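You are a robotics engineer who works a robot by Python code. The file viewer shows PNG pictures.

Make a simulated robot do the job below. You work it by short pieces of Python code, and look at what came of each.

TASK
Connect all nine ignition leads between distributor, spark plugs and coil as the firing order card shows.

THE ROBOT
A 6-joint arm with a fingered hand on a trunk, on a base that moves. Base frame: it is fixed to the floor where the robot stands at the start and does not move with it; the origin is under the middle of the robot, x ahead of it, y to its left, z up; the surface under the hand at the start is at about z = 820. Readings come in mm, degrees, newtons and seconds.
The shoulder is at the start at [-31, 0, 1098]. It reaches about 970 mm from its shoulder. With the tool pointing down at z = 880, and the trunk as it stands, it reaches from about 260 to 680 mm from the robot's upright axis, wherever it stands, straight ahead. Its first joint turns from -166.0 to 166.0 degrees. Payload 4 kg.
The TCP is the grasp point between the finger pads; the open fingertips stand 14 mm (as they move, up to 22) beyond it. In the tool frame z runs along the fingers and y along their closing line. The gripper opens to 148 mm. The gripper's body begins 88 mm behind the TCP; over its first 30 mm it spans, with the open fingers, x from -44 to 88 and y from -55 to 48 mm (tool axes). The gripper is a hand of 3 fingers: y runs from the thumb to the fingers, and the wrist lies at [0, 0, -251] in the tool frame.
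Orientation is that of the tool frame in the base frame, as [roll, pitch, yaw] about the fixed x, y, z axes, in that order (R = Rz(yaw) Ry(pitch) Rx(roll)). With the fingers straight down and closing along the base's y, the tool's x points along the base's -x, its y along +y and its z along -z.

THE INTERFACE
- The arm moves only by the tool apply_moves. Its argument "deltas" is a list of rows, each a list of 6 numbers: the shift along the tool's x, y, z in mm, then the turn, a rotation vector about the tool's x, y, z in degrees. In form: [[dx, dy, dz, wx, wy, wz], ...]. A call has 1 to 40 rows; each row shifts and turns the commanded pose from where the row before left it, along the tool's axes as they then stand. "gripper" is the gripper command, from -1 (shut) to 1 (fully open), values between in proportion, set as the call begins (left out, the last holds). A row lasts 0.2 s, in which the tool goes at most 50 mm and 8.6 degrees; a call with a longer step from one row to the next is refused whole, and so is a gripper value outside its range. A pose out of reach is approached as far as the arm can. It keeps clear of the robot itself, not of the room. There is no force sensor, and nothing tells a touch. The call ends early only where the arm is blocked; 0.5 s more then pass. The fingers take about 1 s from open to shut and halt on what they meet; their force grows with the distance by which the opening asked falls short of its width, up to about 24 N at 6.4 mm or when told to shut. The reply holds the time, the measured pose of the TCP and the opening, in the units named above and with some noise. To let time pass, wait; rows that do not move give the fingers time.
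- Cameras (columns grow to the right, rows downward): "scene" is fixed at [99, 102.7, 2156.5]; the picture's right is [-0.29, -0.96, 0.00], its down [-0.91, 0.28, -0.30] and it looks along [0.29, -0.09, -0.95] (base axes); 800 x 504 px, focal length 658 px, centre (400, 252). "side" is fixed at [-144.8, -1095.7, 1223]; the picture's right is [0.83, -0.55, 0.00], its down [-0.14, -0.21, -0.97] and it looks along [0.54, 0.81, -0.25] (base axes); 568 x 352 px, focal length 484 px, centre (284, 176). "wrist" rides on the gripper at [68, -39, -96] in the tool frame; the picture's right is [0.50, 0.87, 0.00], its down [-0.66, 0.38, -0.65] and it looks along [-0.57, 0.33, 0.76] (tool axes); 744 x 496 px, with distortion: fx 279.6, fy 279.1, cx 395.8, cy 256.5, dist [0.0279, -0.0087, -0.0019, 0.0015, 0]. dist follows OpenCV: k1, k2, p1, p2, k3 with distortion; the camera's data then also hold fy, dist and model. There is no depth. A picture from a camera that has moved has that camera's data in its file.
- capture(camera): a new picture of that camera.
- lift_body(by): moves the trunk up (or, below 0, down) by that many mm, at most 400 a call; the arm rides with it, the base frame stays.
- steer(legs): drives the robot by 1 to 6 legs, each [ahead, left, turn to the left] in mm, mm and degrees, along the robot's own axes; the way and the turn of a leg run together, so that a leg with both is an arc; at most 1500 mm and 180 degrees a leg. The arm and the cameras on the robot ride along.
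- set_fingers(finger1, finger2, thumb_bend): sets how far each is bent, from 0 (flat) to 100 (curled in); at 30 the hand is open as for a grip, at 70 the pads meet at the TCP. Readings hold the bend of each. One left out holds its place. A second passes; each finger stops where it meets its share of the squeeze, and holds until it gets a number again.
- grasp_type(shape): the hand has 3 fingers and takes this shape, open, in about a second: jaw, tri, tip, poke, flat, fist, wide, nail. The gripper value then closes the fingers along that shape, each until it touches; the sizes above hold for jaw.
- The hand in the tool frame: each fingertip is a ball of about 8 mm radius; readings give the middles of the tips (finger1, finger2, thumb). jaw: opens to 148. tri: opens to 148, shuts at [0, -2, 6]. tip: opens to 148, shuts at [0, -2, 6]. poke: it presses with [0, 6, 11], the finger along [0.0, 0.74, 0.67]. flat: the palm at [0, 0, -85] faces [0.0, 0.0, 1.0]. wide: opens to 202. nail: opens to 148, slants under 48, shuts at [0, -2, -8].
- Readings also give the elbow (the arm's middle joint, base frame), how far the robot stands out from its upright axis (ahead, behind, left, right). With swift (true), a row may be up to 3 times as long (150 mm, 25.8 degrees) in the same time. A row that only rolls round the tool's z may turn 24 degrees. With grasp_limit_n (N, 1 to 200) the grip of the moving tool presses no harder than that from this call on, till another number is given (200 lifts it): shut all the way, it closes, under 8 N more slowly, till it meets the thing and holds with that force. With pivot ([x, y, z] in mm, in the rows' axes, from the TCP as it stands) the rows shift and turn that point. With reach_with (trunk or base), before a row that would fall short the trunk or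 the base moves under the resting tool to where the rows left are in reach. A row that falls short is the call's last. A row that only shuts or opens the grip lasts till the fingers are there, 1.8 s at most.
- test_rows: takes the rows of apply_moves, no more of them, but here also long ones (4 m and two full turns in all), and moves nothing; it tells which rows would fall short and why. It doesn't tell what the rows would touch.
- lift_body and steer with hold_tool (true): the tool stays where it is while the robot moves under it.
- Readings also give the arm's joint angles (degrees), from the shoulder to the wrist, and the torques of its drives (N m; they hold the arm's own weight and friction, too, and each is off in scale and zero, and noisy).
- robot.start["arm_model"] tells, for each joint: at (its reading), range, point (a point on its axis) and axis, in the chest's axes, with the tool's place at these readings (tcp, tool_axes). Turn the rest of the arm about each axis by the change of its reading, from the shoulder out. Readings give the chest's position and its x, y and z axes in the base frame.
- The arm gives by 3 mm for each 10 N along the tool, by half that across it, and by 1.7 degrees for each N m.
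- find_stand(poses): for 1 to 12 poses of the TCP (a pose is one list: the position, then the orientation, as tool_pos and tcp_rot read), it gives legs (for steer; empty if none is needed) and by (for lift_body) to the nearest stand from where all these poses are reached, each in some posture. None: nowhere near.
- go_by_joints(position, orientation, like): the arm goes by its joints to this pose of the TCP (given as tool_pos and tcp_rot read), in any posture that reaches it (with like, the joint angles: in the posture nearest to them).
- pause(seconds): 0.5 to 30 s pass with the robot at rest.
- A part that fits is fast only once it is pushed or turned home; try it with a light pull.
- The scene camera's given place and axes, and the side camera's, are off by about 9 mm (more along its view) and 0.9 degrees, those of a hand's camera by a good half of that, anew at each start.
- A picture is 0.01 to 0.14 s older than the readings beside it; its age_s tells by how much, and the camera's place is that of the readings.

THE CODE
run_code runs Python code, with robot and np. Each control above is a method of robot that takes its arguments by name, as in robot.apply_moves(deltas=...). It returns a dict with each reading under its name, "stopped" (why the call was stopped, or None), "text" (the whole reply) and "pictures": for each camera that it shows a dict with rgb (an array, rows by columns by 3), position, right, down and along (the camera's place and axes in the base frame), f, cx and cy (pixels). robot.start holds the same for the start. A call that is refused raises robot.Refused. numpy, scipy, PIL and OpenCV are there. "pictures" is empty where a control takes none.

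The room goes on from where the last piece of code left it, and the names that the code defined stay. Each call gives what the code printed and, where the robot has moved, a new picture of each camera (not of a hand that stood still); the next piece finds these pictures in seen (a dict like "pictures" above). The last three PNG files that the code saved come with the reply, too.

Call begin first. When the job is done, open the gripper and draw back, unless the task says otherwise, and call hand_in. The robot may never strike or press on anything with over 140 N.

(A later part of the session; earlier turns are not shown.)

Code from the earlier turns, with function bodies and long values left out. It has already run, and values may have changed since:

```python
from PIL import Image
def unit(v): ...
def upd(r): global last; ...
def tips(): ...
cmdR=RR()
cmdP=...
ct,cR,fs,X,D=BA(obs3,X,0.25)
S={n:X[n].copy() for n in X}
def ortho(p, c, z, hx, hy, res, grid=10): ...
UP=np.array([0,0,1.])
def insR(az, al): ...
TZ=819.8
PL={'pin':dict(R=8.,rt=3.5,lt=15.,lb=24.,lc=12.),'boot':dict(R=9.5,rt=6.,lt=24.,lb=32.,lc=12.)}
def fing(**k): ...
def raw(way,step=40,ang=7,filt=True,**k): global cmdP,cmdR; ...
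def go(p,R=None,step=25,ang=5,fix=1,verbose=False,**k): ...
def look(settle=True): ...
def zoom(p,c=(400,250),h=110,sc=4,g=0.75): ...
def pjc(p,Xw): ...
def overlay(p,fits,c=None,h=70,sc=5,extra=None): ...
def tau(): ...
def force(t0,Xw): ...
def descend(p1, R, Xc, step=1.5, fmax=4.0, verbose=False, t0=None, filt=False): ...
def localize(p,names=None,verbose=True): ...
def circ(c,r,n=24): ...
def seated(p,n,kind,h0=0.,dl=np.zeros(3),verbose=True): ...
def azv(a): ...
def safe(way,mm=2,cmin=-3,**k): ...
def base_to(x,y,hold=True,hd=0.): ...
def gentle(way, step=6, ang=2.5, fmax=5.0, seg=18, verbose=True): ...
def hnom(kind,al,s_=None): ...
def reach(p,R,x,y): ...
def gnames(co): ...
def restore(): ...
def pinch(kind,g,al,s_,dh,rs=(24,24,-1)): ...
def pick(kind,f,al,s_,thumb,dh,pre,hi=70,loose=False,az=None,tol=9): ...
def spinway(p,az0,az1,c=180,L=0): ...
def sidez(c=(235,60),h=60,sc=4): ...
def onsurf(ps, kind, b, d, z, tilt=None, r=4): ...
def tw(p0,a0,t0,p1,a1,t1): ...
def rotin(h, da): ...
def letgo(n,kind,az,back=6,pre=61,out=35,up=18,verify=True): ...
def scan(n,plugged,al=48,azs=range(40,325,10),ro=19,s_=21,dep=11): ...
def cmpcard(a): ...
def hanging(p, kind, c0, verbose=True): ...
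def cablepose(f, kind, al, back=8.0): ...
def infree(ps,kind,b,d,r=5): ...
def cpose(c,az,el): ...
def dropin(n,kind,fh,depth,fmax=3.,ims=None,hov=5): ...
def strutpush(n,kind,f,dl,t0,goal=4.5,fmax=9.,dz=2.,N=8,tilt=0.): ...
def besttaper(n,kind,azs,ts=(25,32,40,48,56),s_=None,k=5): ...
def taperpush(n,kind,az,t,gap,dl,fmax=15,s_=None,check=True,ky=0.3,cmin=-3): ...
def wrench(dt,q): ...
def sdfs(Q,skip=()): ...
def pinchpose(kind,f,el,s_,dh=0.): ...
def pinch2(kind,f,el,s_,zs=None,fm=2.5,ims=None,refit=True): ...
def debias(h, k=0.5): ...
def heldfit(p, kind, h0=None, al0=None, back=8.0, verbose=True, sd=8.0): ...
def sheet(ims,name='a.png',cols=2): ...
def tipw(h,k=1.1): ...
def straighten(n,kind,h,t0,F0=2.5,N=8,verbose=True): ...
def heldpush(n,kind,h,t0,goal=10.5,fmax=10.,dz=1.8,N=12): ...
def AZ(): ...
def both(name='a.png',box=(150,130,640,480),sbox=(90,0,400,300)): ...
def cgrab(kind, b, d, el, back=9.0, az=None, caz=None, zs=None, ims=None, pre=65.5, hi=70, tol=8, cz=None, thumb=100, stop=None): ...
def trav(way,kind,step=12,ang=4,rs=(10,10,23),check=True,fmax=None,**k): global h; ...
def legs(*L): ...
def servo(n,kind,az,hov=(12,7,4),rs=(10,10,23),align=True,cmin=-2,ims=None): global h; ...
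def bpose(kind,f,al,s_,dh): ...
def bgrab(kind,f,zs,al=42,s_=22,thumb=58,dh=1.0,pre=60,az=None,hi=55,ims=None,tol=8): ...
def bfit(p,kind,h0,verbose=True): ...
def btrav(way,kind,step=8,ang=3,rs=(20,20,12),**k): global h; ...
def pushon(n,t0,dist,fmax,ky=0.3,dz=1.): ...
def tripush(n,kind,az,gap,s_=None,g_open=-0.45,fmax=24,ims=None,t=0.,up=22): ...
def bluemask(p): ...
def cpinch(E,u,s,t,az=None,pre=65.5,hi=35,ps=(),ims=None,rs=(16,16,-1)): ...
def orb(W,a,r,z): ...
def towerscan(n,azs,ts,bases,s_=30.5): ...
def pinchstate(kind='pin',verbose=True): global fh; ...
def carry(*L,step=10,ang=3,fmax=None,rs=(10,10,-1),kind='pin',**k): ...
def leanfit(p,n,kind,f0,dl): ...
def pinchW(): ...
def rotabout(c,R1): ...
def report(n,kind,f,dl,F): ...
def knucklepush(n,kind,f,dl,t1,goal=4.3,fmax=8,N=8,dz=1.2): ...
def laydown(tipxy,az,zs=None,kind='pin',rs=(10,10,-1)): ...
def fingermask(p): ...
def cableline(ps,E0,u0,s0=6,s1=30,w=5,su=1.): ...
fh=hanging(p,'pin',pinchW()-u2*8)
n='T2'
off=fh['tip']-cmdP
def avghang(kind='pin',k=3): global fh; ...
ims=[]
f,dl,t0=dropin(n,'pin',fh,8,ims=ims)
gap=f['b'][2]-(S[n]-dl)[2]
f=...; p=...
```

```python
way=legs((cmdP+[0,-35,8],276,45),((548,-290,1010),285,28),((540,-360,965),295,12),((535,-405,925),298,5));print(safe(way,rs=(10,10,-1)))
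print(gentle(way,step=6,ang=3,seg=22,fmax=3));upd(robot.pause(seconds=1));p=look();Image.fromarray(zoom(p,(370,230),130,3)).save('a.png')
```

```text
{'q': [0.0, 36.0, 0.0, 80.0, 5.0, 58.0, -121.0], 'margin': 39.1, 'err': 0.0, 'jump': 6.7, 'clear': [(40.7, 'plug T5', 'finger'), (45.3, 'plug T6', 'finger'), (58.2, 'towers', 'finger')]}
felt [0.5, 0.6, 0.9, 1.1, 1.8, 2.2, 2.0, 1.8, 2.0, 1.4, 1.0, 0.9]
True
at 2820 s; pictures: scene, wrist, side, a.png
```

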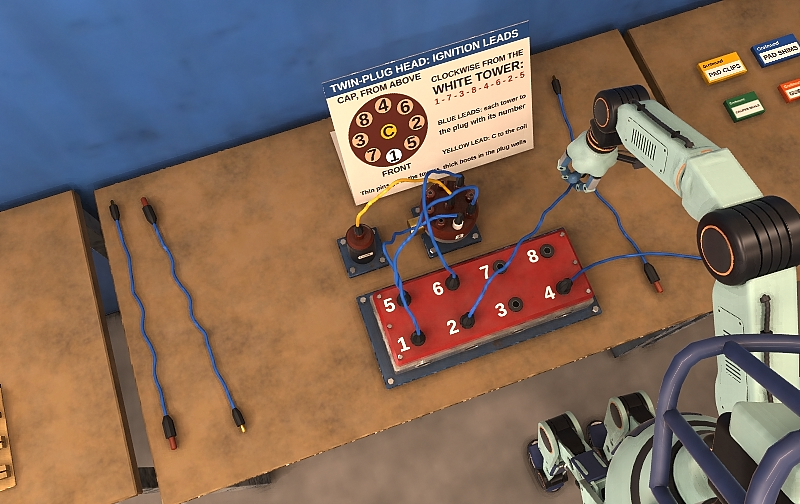

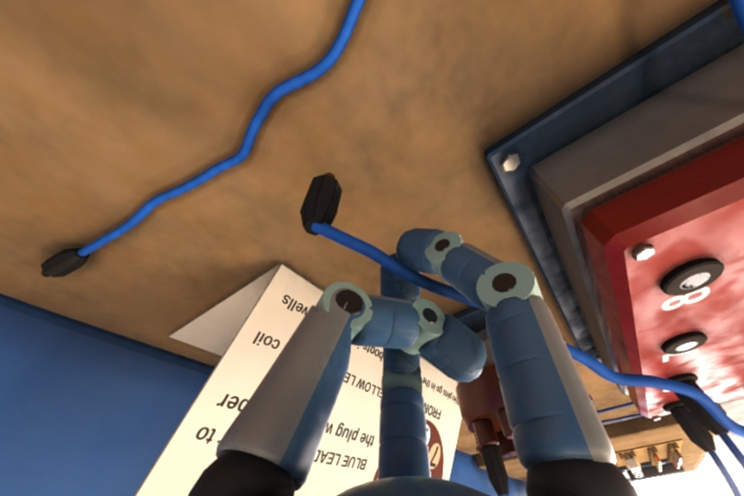

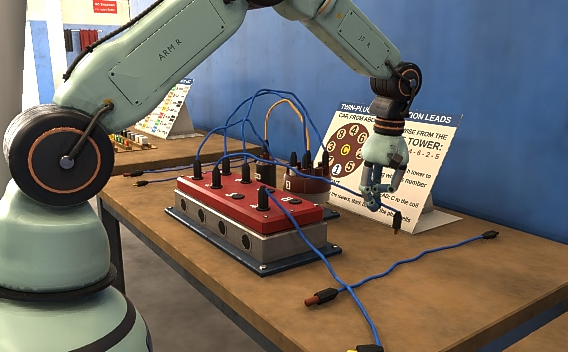

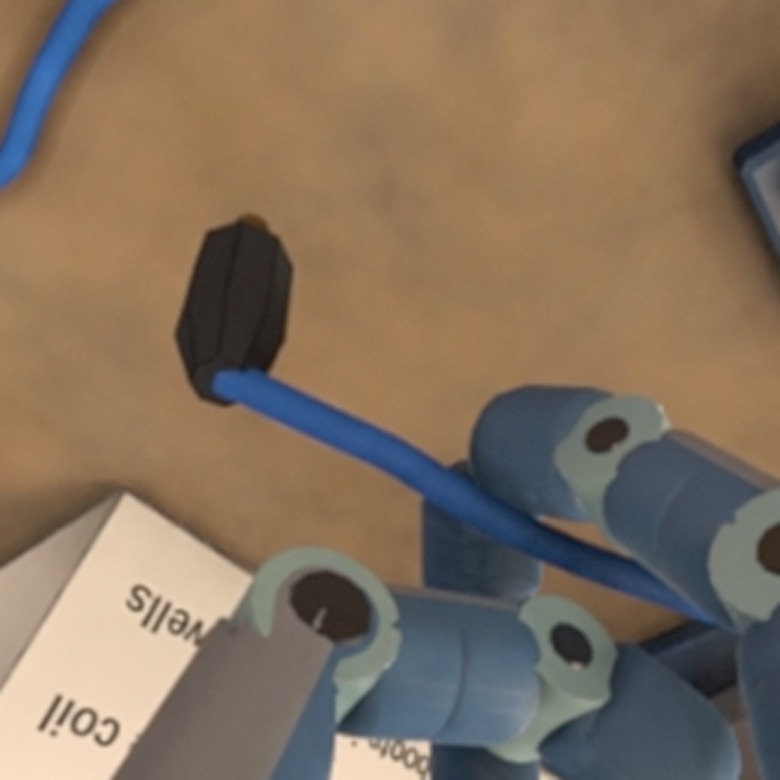

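```python
p=look();fh=hanging(p,'pin',(562,-450,912));z0=fh['tip'][2]-TZ;print(z0,cmdP)
c0=cmdP.copy();way=[(c0+[0,0,-z0-1]+azv(122)*48*np.cos(th)-UP*48*(1-np.sin(th))*0.8,cmdR.copy()) for th in np.radians([90,80,68,55,42,30,18])]
way=[w for w in way if w[0][2]>TZ+21];way.append((way[-1][0]+azv(122)*10,cmdR.copy()));print(len(way),way[-1][0],safe(way,rs=(16,16,-1),cmin=0))
for w in way: go(*w,step=3,fix=0)
fing(finger1=62,finger2=62);upd(robot.pause(seconds=0.7))
p1=look();Image.fromarray(ortho(p1,(535,-415),828,60,70,0.2)).save('a.png')
```

```text
hang: tip [ 562.  -450.   861.7] d [-0. -0. -1.] end [ 562. -450.  912.] end-pinch [ 28.63 -47.79  -8.8 ] 0 118 nan
41.8978696674842 [ 535.2  -405.17  924.08]
8 [ 505.71 -357.97  854.65] {'q': [-5.0, 38.0, 0.0, 89.0, 6.0, 47.0, -118.0], 'margin': 50.1, 'err': 0.0, 'jump': 2.3, 'clear': [(4.0, 'head', 'finger'), (21.6, 'table', 'finger'), (111.0, 'cap', 'finger')]}
bend [62.0, 62.0, 100.0] tips [[20.4, 10.7, 6.5], [-20.0, 11.3, 5.4], [-0.2, 29.1, -39.5]]
at 2837 s; pictures: scene, wrist, side, a.png
```

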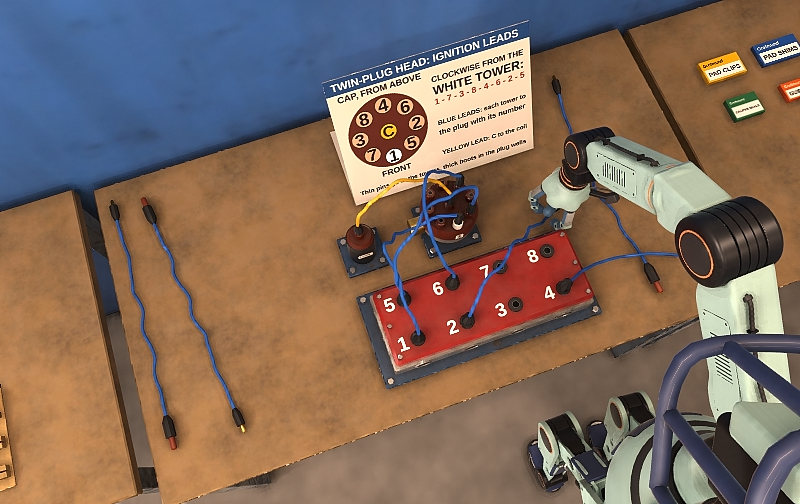

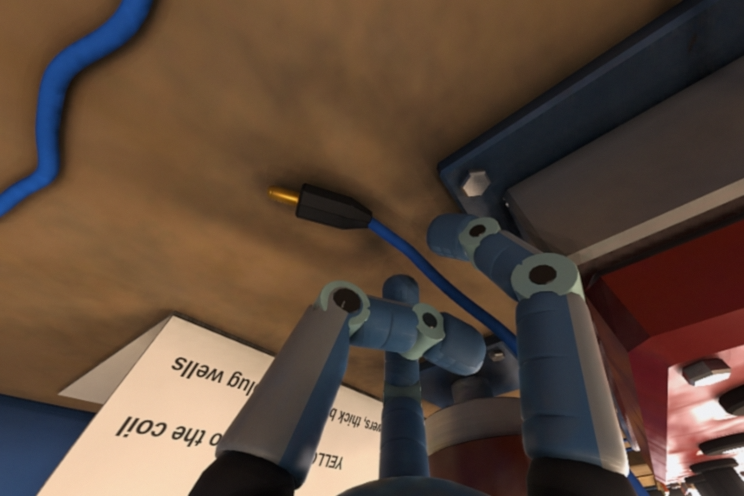

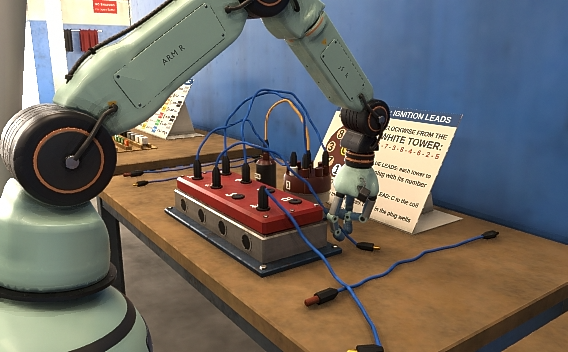

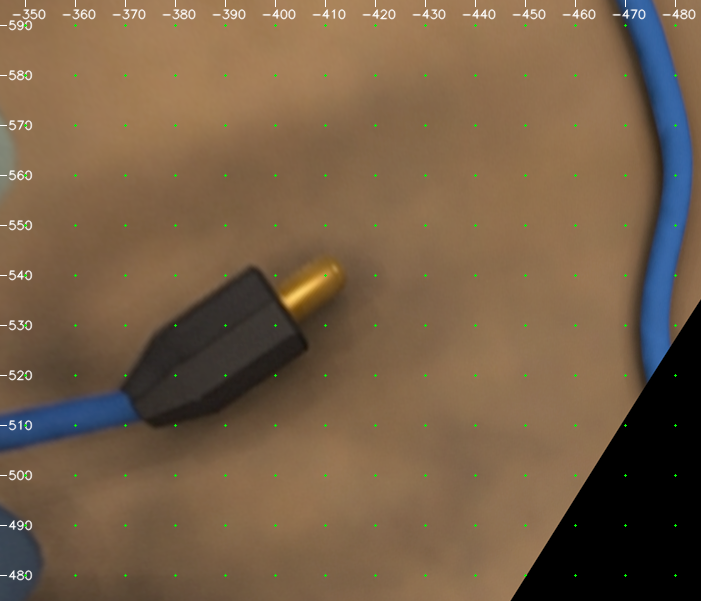

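```python
def cpinch(E,u,s,t,az=None,pre=65.5,hi=35,ps=(),ims=None,rs=(16,16,-1),dn=0.,s0=4,s1=26):
    caz=np.degrees(np.arctan2(-u[1],-u[0]))%360;az=caz if az is None else az
    def pose(E,u):
        R=insR(az,t);nn=unit(np.cross(R[:,0],u));nn*=np.sign(nn@(-R[:,1]-R[:,2]));return E+u*s+nn*dn-R@np.array([0,4.2,6.]),R
    pp,Rp=pose(E,u);fing(finger1=pre,finger2=pre)
    way=legs((pp+[0,0,hi],az,t),(pp+[0,0,18],az,t));print(safe(way+[(pp,Rp)],rs=rs,cmin=-1))
    assert gentle(way,step=8,ang=4,seg=25,fmax=3.5,verbose=False);go(pp+[0,0,14],Rp,step=2,fix=1);p=look()
    E2,u2=cableline(list(ps)+[p],E,u,s0=s0,s1=s1,w=4,su=3)
    if ims is not None: ims.append(overlay(p,[],c=pjc(p,E2[None])[0],h=55,sc=4,extra=E2+np.arange(0,40,4.)[:,None]*u2))
    assert np.linalg.norm(E2+u2*s-E-u*s)<4
    pp,Rp=pose(E2,u2);go(pp+[0,0,9],Rp,step=2,fix=0);go(pp+[0,0,7],Rp,step=2,fix=0)
    ok,F=descend(pp,Rp,pp,step=1.2,fmax=2.);print('down',ok,F,'left %.1f'%(cmdP[2]-pp[2]))
    if cmdP[2]-pp[2]>2.5: raise RuntimeError('stopped high')
    fing(finger1=72,finger2=72);T=tips();print('gap %.1f'%np.linalg.norm(T[0]-T[1]));return E2,u2
go(cmdP+azv(298)*12+[0,0,14],None,step=3,fix=0);fing(finger1=55,finger2=55);R1=insR(340,0);go(np.array([528,-362,872.]),R1,step=3,ang=3,fix=1);p2=look()
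f=onsurf([p1,p2],'pin',(534,-401,827.5),azv(305),TZ,0,r=2);E0=f['b']-f['d']*34;print(E0)
E,u=cableline([p1,p2],E0,unit(azv(118)+UP*0.5),s0=4,s1=20,w=5)
sheet([overlay(q_,f,c=pjc(q_,E[None]+u*5)[0],h=55,sc=5,extra=E+np.arange(0,30,3.)[:,None]*u) for q_ in (p1,p2)],cols=2)
```

```text
bend [55.0, 55.0, 100.0] tips [[31.1, 18.2, 6.1], [-31.4, 17.5, 6.2], [0.7, 29.4, -38.4]]
fit [ 534.86 -400.73  826.16] [ 0.59 -0.81 -0.02] az -54.2 tilt -1.0 roll -2 286 354 0.30
[ 514.96 -373.16  826.77]
cable: E [ 514.97 -373.27  826.98] u [-0.47  0.65  0.6 ] az to plug 305.5 rise 36.7 obs [9, 8] rms 0.04
at 2844 s; pictures: scene, wrist, side, a.png
```

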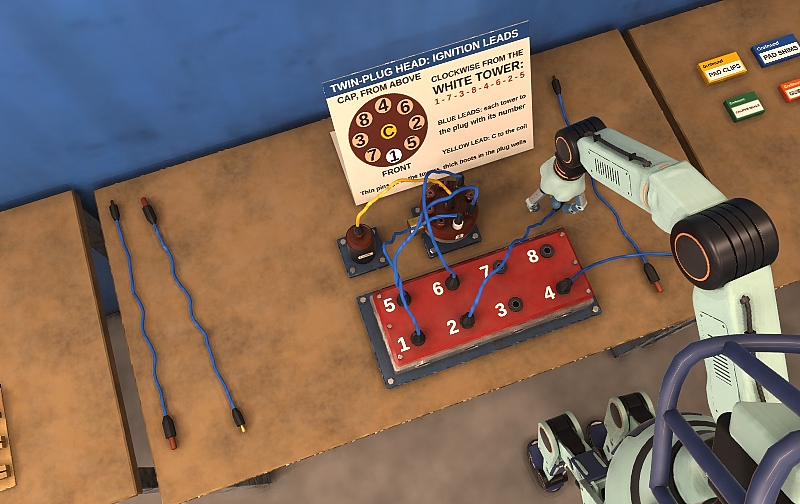

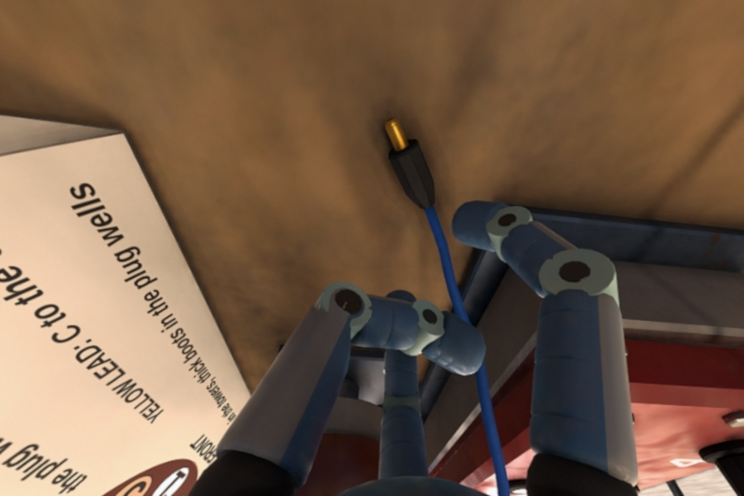

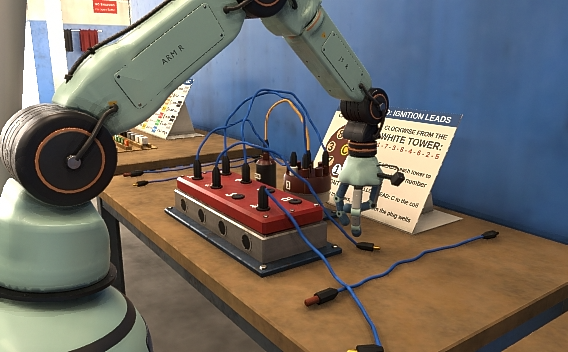

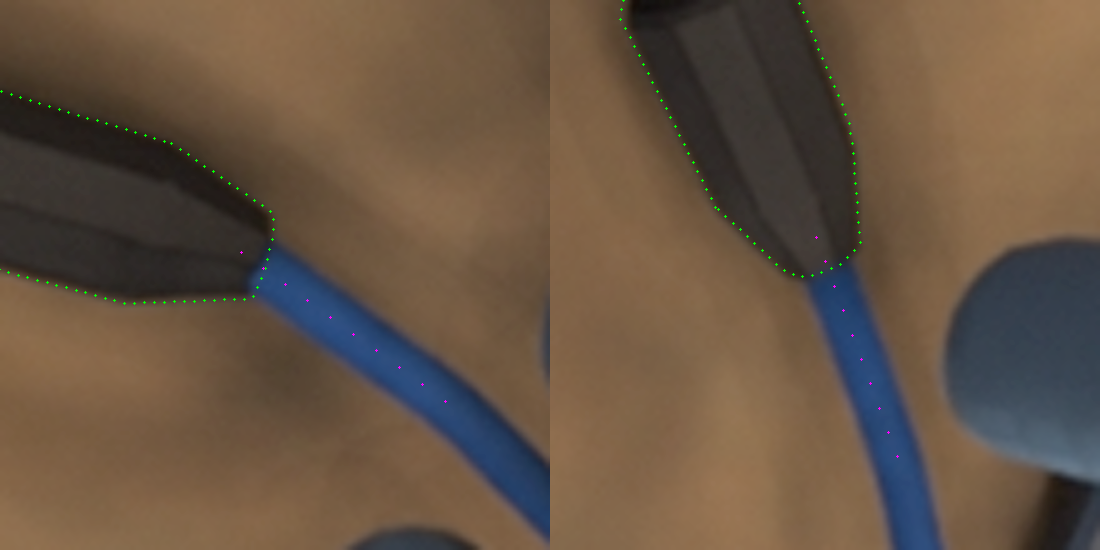

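```python
ims=[];E2,u2=cpinch(E,u,9.,0,ps=[p1,p2],ims=ims,hi=25,dn=0.8,s1=20)
go(cmdP+[0,0,20],None,step=3,fix=0);go(cmdP+[2,-2,50],None,step=6,fix=0);upd(robot.pause(seconds=1))
p=look();fh=hanging(p,'pin',pinchW()-u2*8);fh['eT']=cmdR.T@(fh['end']-cmdP);ims.append(overlay(p,fh,c=(390,235),h=55,sc=4));sheet(ims);print(tips())
```

```text
bend [64.0, 64.0, 100.0] tips [[16.4, 8.6, 6.2], [-15.4, 9.0, 5.9], [-0.2, 29.1, -37.4]]
{'q': [-5.0, 40.0, 0.0, 89.0, -1.0, 42.0, -120.0], 'margin': 27.1, 'err': 0.0, 'jump': 8.5, 'clear': [(5.2, 'table', 'finger'), (11.1, 'head', 'finger'), (107.1, 'cap', 'finger')]}
cable: E [ 514.85 -373.22  826.82] u [-0.45  0.64  0.62] az to plug 305.2 rise 38.0 obs [9, 8, 7] rms 0.68
down True [-0.2   0.14  0.13] left 0.0
bend [69.0, 70.0, 100.0] tips [[9.8, 4.1, 4.9], [-8.7, 3.8, 5.0], [-0.2, 27.7, -40.7]]
gap 18.5
hang: tip [ 517.17 -372.83  847.96] d [-0.05  0.07 -1.  ] end [ 519.87 -376.56  898.05] end-pinch [ 7.07 -6.06 -6.9 ] 70 101 0.27
[[  9.8   4.1   4.9]
 [ -8.7   3.8   5. ]
 [  0.4  28.1 -41. ]]
at 2863 s; pictures: scene, wrist, side, a.png
```

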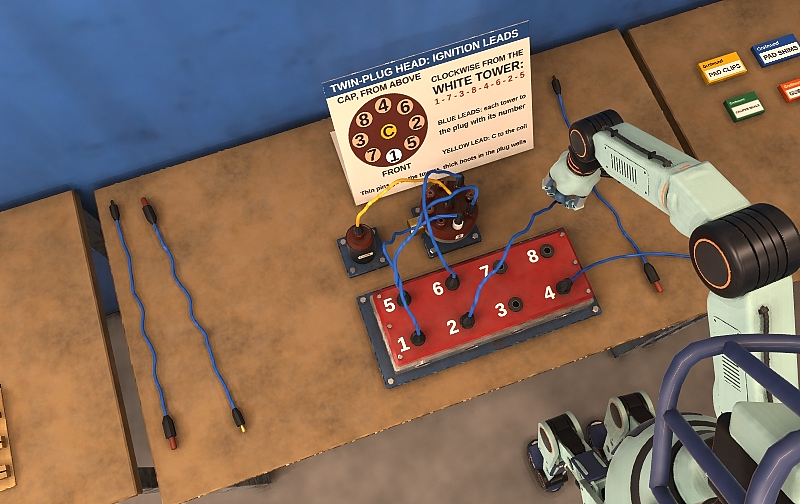

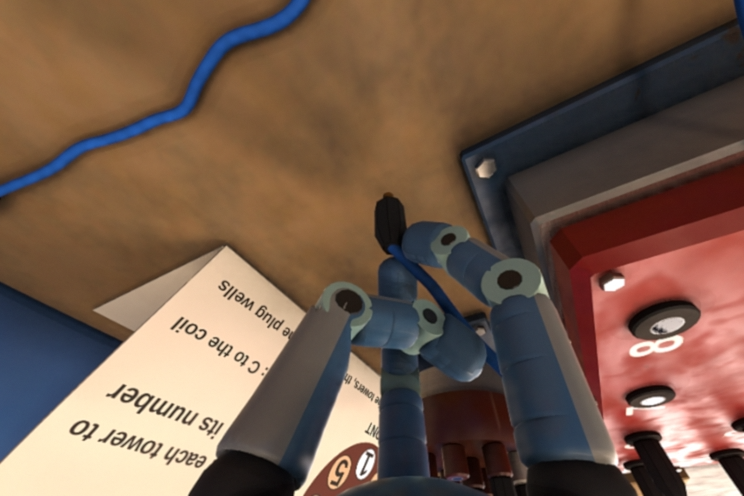

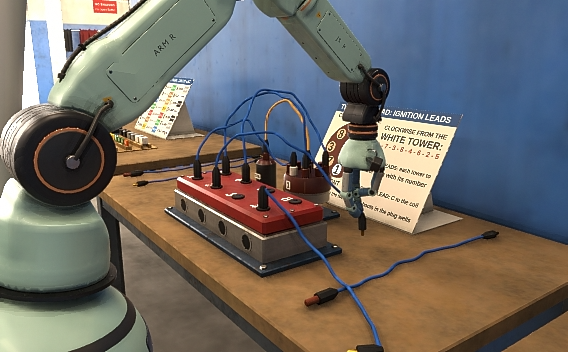

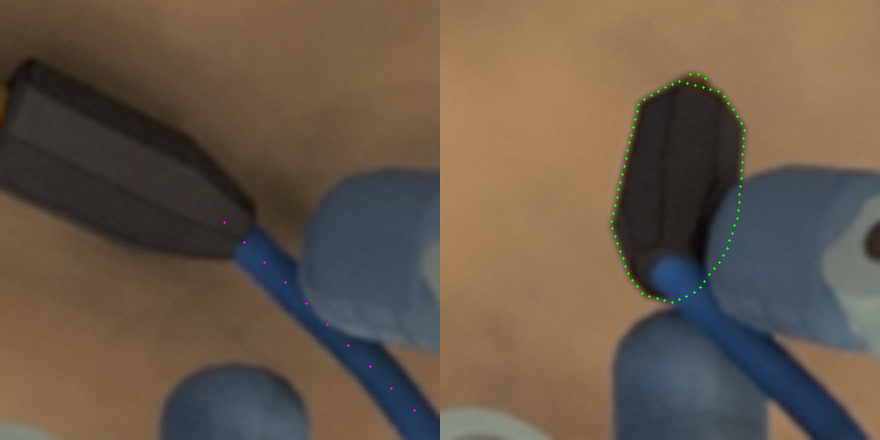

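```python
def dropin2(n,kind,k=2.5,depth=7.,fmax=1.2,ims=None,extra=np.zeros(3)):
    m=PL[kind];upd(robot.pause(seconds=1));G=[pinchstate(kind,False) for i in range(3)];p=G[-1][0];G=[g for _,g in G];G=[g for g in G if g['n']>=0.8*max(g['n'] for g in G)]
    dl=localize(p,verbose=False);L=m['lt']+m['lb']+m['lc']
    tipm=np.mean([g['tip'] for g in G],0);ray=unit(tipm-p['position']);tip=tipm-ray*k+extra;off=tip-cmdP;tg=S[n]-dl
    print('tips',[(g['tip']-S[n]).round(1).tolist() for g in G],'ray',ray,'stub',(tip+UP*L-pinchW()).round(1),'dl',dl)
    go(tg+[0,0,6]-off,None,step=1.5,fix=0);go(tg+[0,0,4]-off,None,step=1,fix=1);upd(robot.pause(seconds=1.5));t0=(tau()+ (upd(robot.pause(seconds=0.5)) and tau()))/2;log=[];p1=tg-off
    if ims is not None: p=look(False);ims.append(overlay(p,[],c=pjc(p,tg[None]+[0,0,12])[0],h=40,sc=6,extra=np.vstack([circ(tg,4),tg+np.arange(0,12,2.)[:,None]*UP])))
    for z in np.arange(2.,-depth-.1,-1.):
        if not raw([(p1+[0,0,z],None)],2,1,filt=False): break
        F=force(t0,tg+[0,0,40]);log.append('%.0f:%.1f'%(-z,F[2]))
        if F[2]>fmax or np.linalg.norm(F[:2])>3: break
    print(' '.join(log),F)
    p=look();f=seated(p,n,kind,max(0,m['lt']-6),dl)
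    if ims is not None: ims.append(overlay(p,[],c=pjc(p,tg[None]+[0,0,12])[0],h=40,sc=6,extra=np.vstack([circ(tg,4),tg+np.arange(0,12,2.)[:,None]*UP])));ims.append(overlay(p,f,c=pjc(p,tg[None]+[0,0,12])[0],h=40,sc=6))
    return f,dl,t0,ray
carry(((520,-340,985),292,10),((532,-290,1045),283,28),((545,-245,1035),276,47),step=8,fmax=3.5);off=fh['tip']-cmdP
carry((S[n]+[0,-20,20]-off,275,48),step=5,fmax=3.5);off=fh['tip']-cmdP
carry((S[n]+[1,2,13]-off,275,48),step=4,fmax=3.5,cmin=-5)
ims=[];f,dl,t0,ray=dropin2(n,'pin',k=3.,ims=ims);sheet(ims,cols=3)
```

```text
{'q': [0.0, 36.0, 0.0, 73.0, 49.0, 76.0, -115.0], 'margin': 38.7, 'err': 0.0, 'jump': 7.0, 'clear': [(40.0, 'head', 'finger'), (64.0, 'plug T5', 'finger'), (69.6, 'plug T6', 'finger')]}
az 292 al 50 yaw -13 len 11.3 d [-0.06 -0.03] 107 gap 18.5 res 0.2
az 283 al 42 yaw -18 len 11.0 d [ 0.08 -0.02] 89 gap 18.5 res 0.2
az 276 al 43 yaw -16 len 10.7 d [-0.01 -0.01] 116 gap 18.5 res 0.4
{'q': [-3.0, 37.0, 0.0, 72.0, 50.0, 73.0, -113.0], 'margin': 41.5, 'err': 0.0, 'jump': 3.2, 'clear': [(40.0, 'plug T5', 'finger'), (41.7, 'plug T6', 'finger'), (59.5, 'plug TC', 'finger')]}
az 275 al 45 yaw -14 len 10.3 d [0.   0.02] 96 gap 18.5 res 0.4
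{'q': [-5.0, 38.0, 0.0, 71.0, 51.0, 72.0, -112.0], 'margin': 43.4, 'err': 0.0, 'jump': 2.2, 'clear': [(25.8, 'plug T5', 'finger'), (26.7, 'plug T6', 'finger'), (38.5, 'plug TC', 'finger')]}
az 275 al 39 yaw -16 len 11.4 d [-0.01  0.02] 99 gap 18.5 res 0.4
tips [[2.0, -0.6, 12.5], [2.2, -0.5, 12.2], [1.7, -1.1, 12.7]] ray [ 0.42  0.71 -0.56] stub [ 1.1 -2.4 -8.6] dl [ 0.13 -0.5  -0.48]
-2:-0.1 -1:-0.2 -0:-0.0 1:-0.0 2:0.0 3:0.1 4:0.7 5:1.3 [0.   0.43 1.28]
T2 gap 8.8 dir [-0.03 -0.09 -1.  ] 102 157
at 2916 s; pictures: scene, wrist, side, a.png
```

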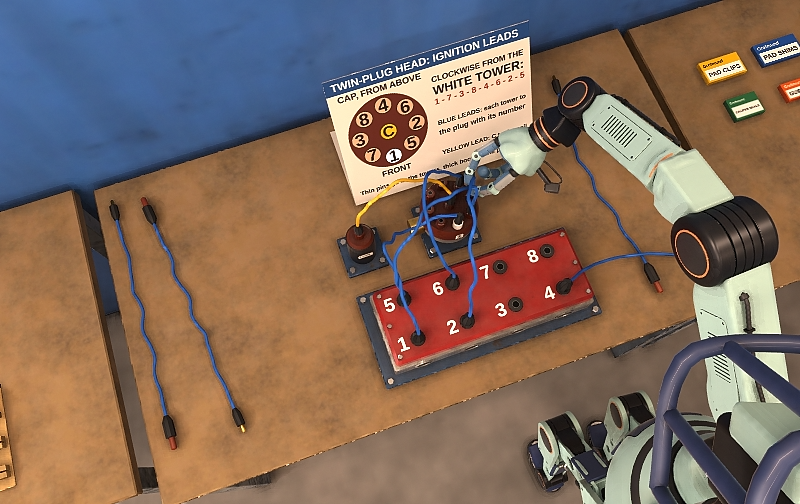

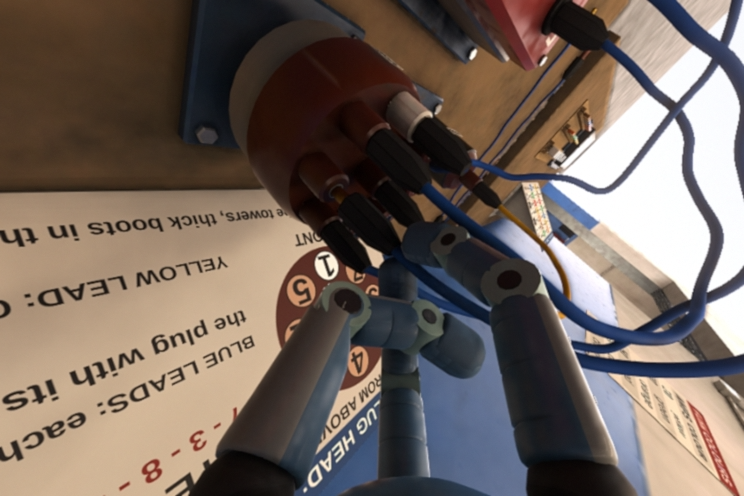

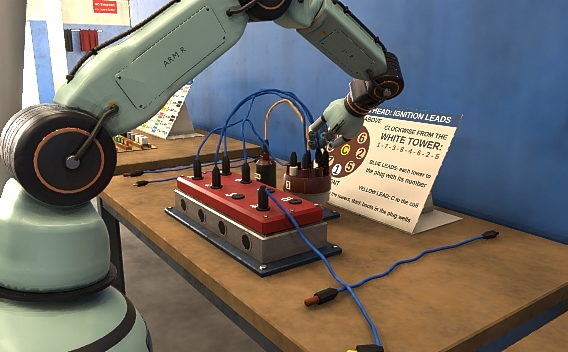

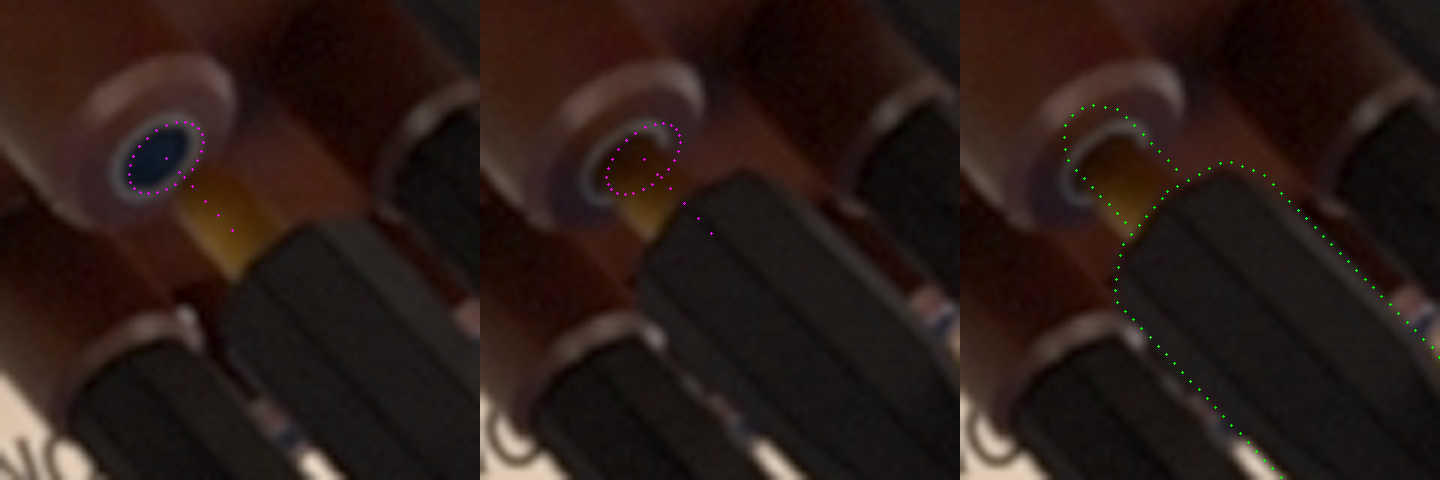

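```python
def stubpush(n,kind,f,dl,t0,goal=4.3,fmax=5.,dz=1.,N=6,kb=1.5,g=0.6):
    m=PL[kind];L=m['lb']+m['lc'];tg=S[n]-dl
    for i in range(N):
        E=f['b']-f['d']*L;ray=unit(E-campose_W());err=np.r_[(tg-(E-ray*kb))[:2],0]
        raw([(cmdP+np.clip(err*g,-2,2)-[0,0,dz if np.linalg.norm(err)<2.5 else 0.3],None)],1.5,1,filt=False);F=force(t0,E)
        p=look(False);f2=leanfit(p,n,kind,f,dl)
        if f2['n']<50: print('lost');return f2,p
        f=f2;print('err',err[:2].round(1),end=' ');report(n,kind,f,dl,F)
        if f['b'][2]-tg[2]<=goal or F[2]>fmax or np.linalg.norm(tips()[0]-tips()[1])<16.3: break
    return f,p
def campose_W(): return cmdP+cmdR@ct
f,p=stubpush(n,'pin',f,dl,t0,fmax=3.5,N=5)
Image.fromarray(overlay(p,f,c=(370,225),h=60,sc=6)).save('a.png')
```

```text
err [-1.3 -2.8] F [-0.1  0.2  1.4] gap 8.9 lean [0.01 0.01] stub [  2.6  -0.2 -11.3] 93 g 18.8
err [0.1 0.1] F [-0.3  0.5  1.9] gap 8.2 lean [-0.03 -0.  ] stub [  1.7  -1.2 -10.9] 88 g 18.8
err [1.  1.1] F [-0.3  0.2  2.3] gap 7.7 lean [-0.05 -0.02] stub [  0.5  -2.7 -10.5] 95 g 18.8
err [1.7 2. ] F [-0.2  0.7  2.2] gap 8.4 lean [-0.01  0.01] stub [ 0.8 -2.5 -9.5] 90 g 18.8
err [0.3 0.5] F [-0.3  0.8  3.2] gap 7.9 lean [-0.08 -0.06] stub [-2.  -6.  -9.2] 91 g 19.1
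at 2920 s; pictures: scene, wrist, side, a.png
```

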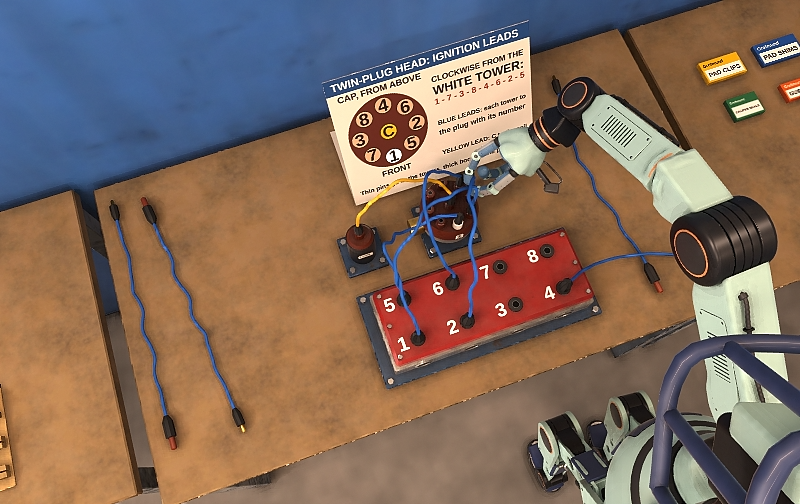

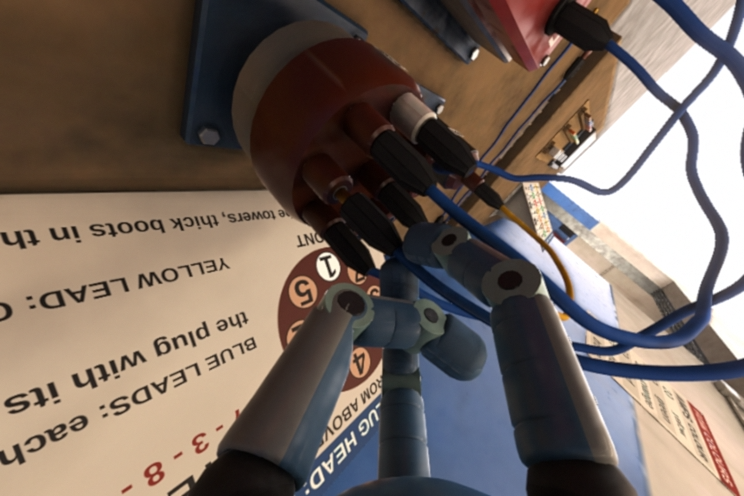

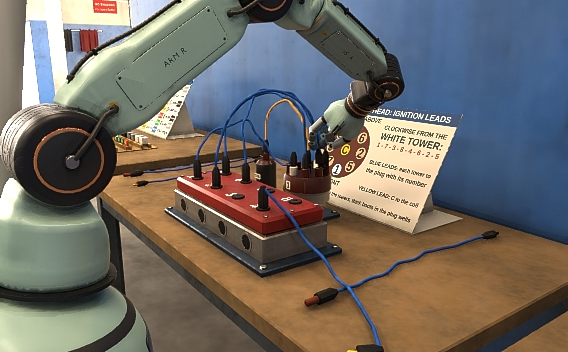

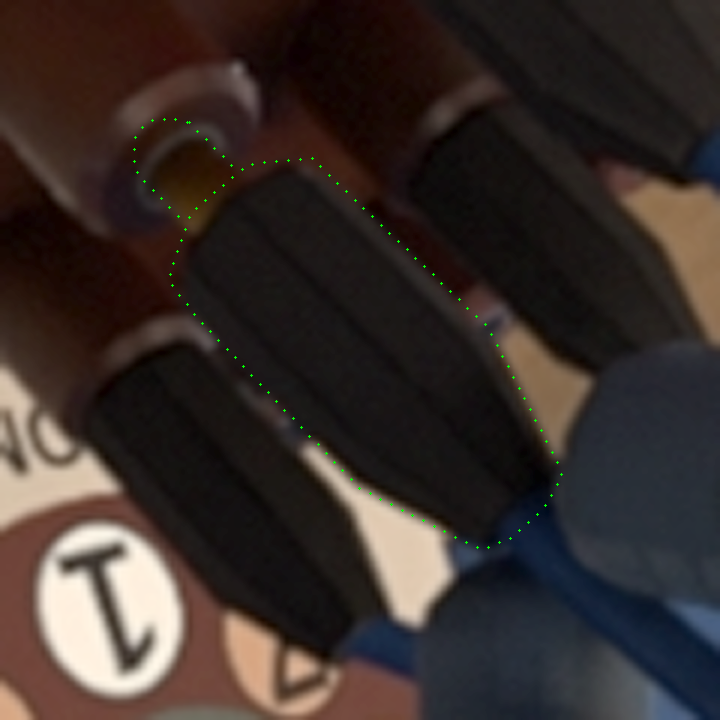

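```python
def Favg(t0,X,k=3):
    out=[]
    for i in range(k): raw([(cmdP+0,None)],1,1,filt=False) if False else upd(robot.apply_moves(deltas=[[0]*6]));out.append(force(t0,X))
    return np.mean(out,0)
X=S[n]+[0,0,45];print('now',Favg(t0,X))
for i in range(3):
    raw([(cmdP+[0.4,-1.2,-0.3],None)],1.5,1,filt=False);F=Favg(t0,X);p=look(False);f=leanfit(p,n,'pin',f,dl);report(n,'pin',f,dl,F)
    if F[2]>4.5 or np.linalg.norm(F[:2])>1.3: break
Image.fromarray(overlay(p,[],c=(370,225),h=60,sc=6)).save('a.png')
```

```text
now [-0.24  0.87  3.12]
F [-0.   0.7  2. ] gap 8.9 lean [-0.1 -0.2] stub [ -4.3 -10.8  -8.6] 77 g 19.1
F [-0.2  0.5  1. ] gap 8.2 lean [-0.08 -0.22] stub [ -4.  -10.   -9.1] 76 g 19.1
F [-0.1  0.6  1.8] gap 8.3 lean [-0.07 -0.25] stub [ -4.3 -10.3  -8.9] 67 g 19.1
at 2928 s; pictures: scene, wrist, side, a.png
```

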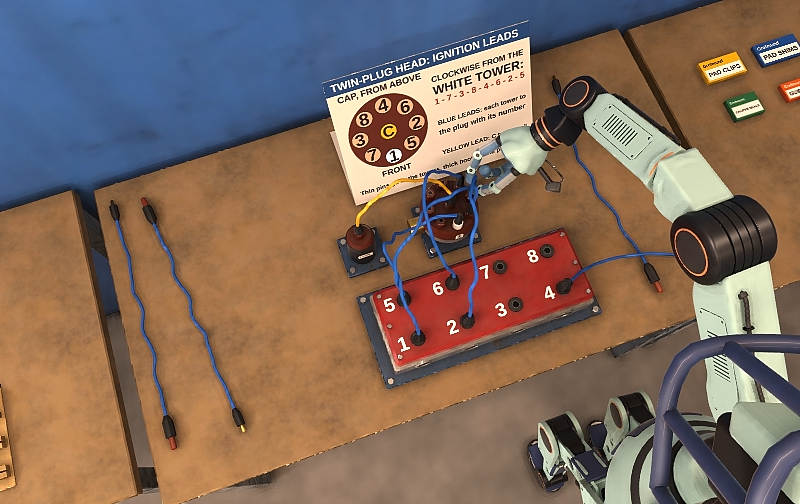

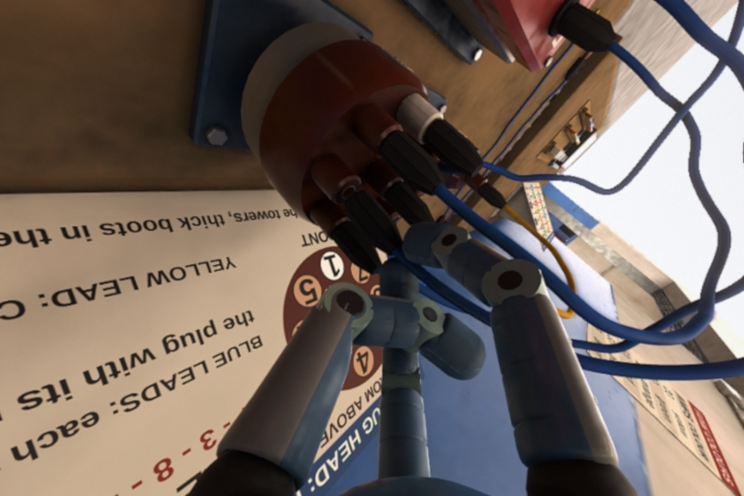

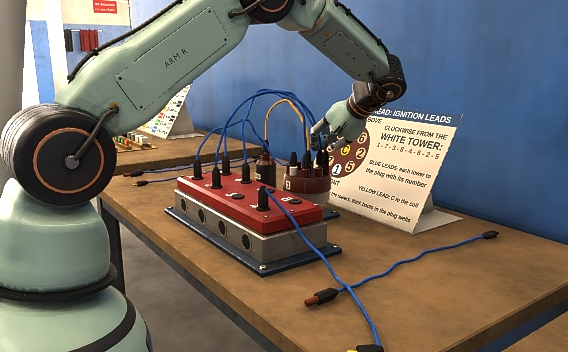

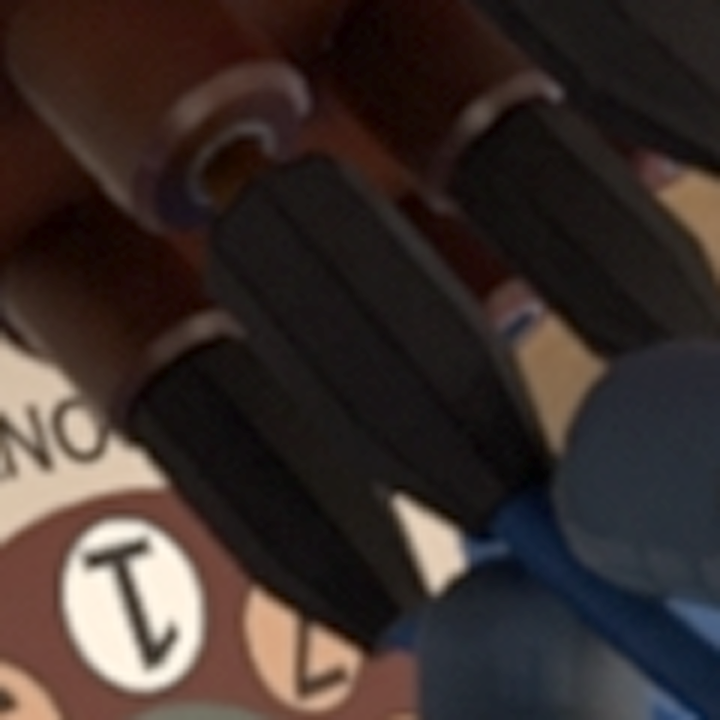

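```python
print('pinch-hole',pinchW()-(S[n]-dl))
tgP=(S[n]-dl)[:2]-np.array([1.1,-2.4])+np.array([0.3,0.3]);d_=tgP-pinchW()[:2];print(d_)
raw([(cmdP+np.r_[d_,0.6],None)],1.,1,filt=False);F=Favg(t0,X);print(F);c0=cmdP.copy();ims=[]
for i in range(8):
    a_=i*2.4;raw([(c0+[0.9*np.cos(a_),0.9*np.sin(a_),-0.6*(i+1)],None)],1.5,1,filt=False);F=Favg(t0,X,2);print(i,F.round(1),'pinch z %.1f'%(pinchW()[2]-S[n][2]),tips()[:2].round(1).tolist())
    if F[2]>5 or np.linalg.norm(tips()[0]-tips()[1])<17: break
p=look(False);f=seated(p,n,'pin',5,dl);sheet([overlay(p,[],c=(370,225),h=55,sc=5),overlay(p,f,c=(370,225),h=55,sc=5)])
```

```text
pinch-hole [ 1.16 -0.25 50.05]
[-1.96  2.95]
[-0.02  0.16  0.41]
0 [-0.1  0.6  2.2] pinch z 50.4 [[10.0, 4.6, 6.2], [-9.4, 3.9, 5.2]]
1 [0.2 0.4 2.7] pinch z 49.8 [[10.0, 4.6, 6.2], [-9.4, 3.9, 5.2]]
2 [-0.1  0.7  2.7] pinch z 49.2 [[10.0, 4.6, 6.2], [-9.4, 3.9, 5.2]]
3 [-0.2  0.5  4.2] pinch z 48.6 [[10.0, 4.6, 6.2], [-9.4, 3.9, 5.2]]
4 [0.1 0.7 4.6] pinch z 48.2 [[10.2, 4.7, 5.5], [-9.4, 3.9, 5.2]]
5 [-0.1  0.7  4.5] pinch z 48.8 [[10.2, 4.7, 5.5], [-9.3, 6.0, 4.1]]
6 [-0.3  0.5  4.6] pinch z 47.4 [[10.2, 4.7, 5.5], [-7.8, 4.5, 4.9]]
7 [-0.1  0.6  4.9] pinch z 46.7 [[10.2, 4.7, 5.5], [-9.6, 4.2, 4.7]]
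T2 gap 2.4 dir [ 0.04 -0.01 -1.  ] 66 152
at 2946 s; pictures: scene, wrist, side, a.png
```

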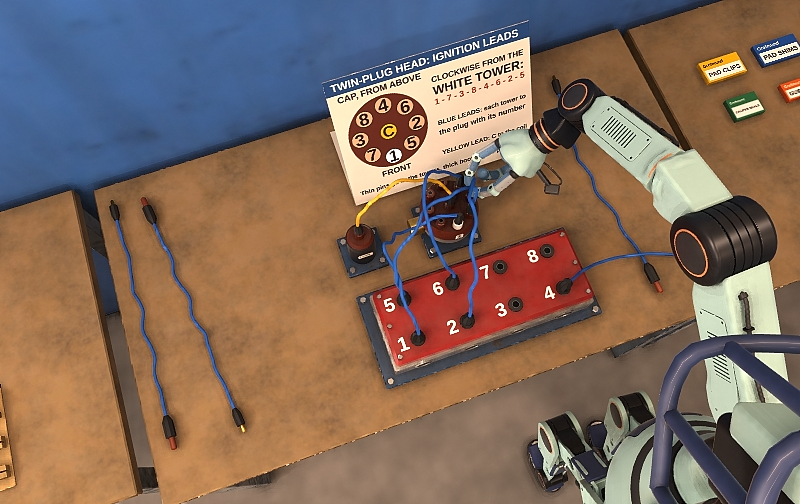

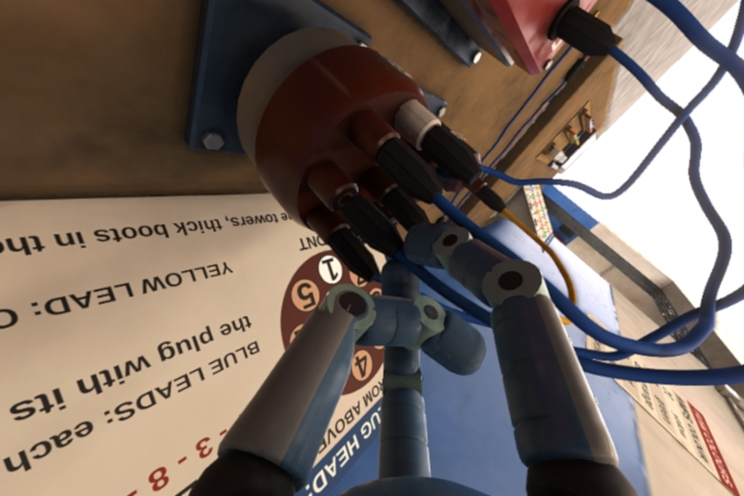

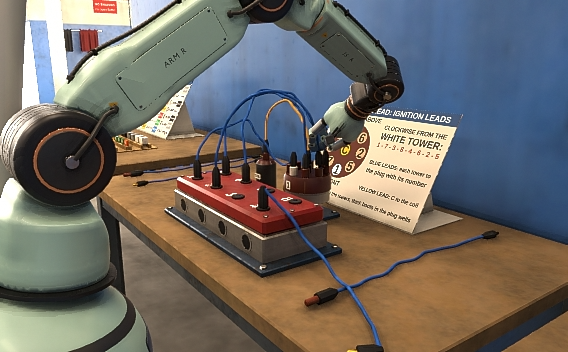

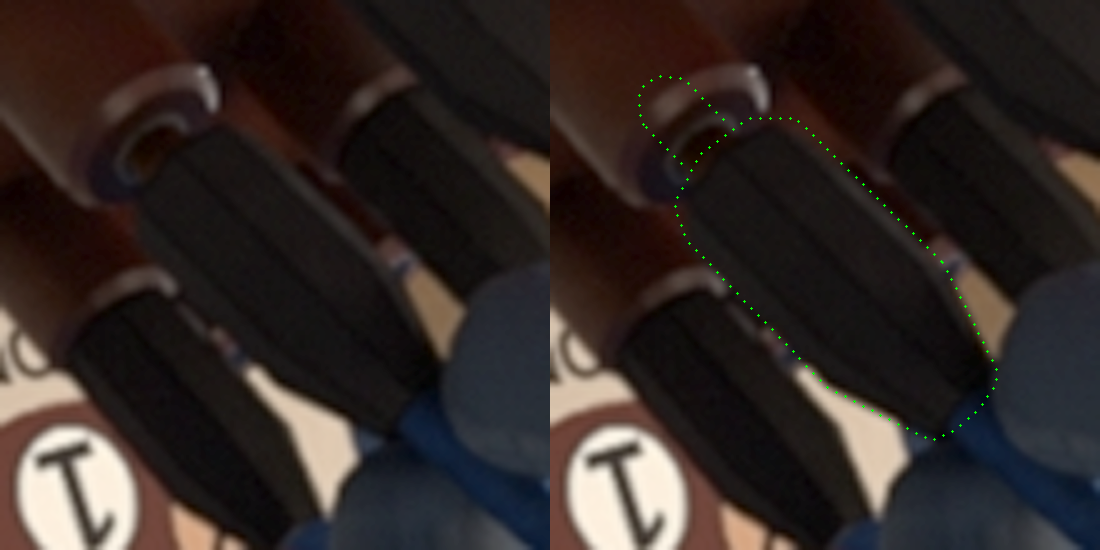

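```python
def wiggle(n,t0,N=8,dz=0.6,r=0.8,fmax=5.,c0=None):
    c0=cmdP.copy() if c0 is None else c0;X=S[n]+[0,0,45];log=[]
    for i in range(N):
        a_=i*2.4;raw([(c0+[r*np.cos(a_),r*np.sin(a_),-dz*(i+1)],None)],1.5,1,filt=False);F=Favg(t0,X,1);g_=np.linalg.norm(tips()[0]-tips()[1]);log.append('%.1f:%.1f(%.1f,%.1f)g%.0f'%(pinchW()[2]-S[n][2],F[2],F[0],F[1],g_))
        if F[2]>fmax or g_<16.5 or np.linalg.norm(F[:2])>3: break
    print(' '.join(log));return F
F=wiggle(n,t0,N=6,dz=0.6,r=0.6,fmax=7.5,c0=np.r_[c0[:2],cmdP[2]])
p=look(False);f=seated(p,n,'pin',3,dl);sheet([overlay(p,[],c=(370,225),h=55,sc=5),overlay(p,f,c=(370,225),h=55,sc=5)])
```

```text
46.1:5.4(-0.2,0.9)g20 45.5:5.9(0.1,0.9)g20 44.9:6.0(-0.2,1.1)g20 44.9:6.4(-0.2,0.6)g18 43.5:7.9(1.0,2.0)g18
T2 gap -0.6 dir [ 0.03 -0.03 -1.  ] 61 157
at 2952 s; pictures: scene, wrist, side, a.png
```

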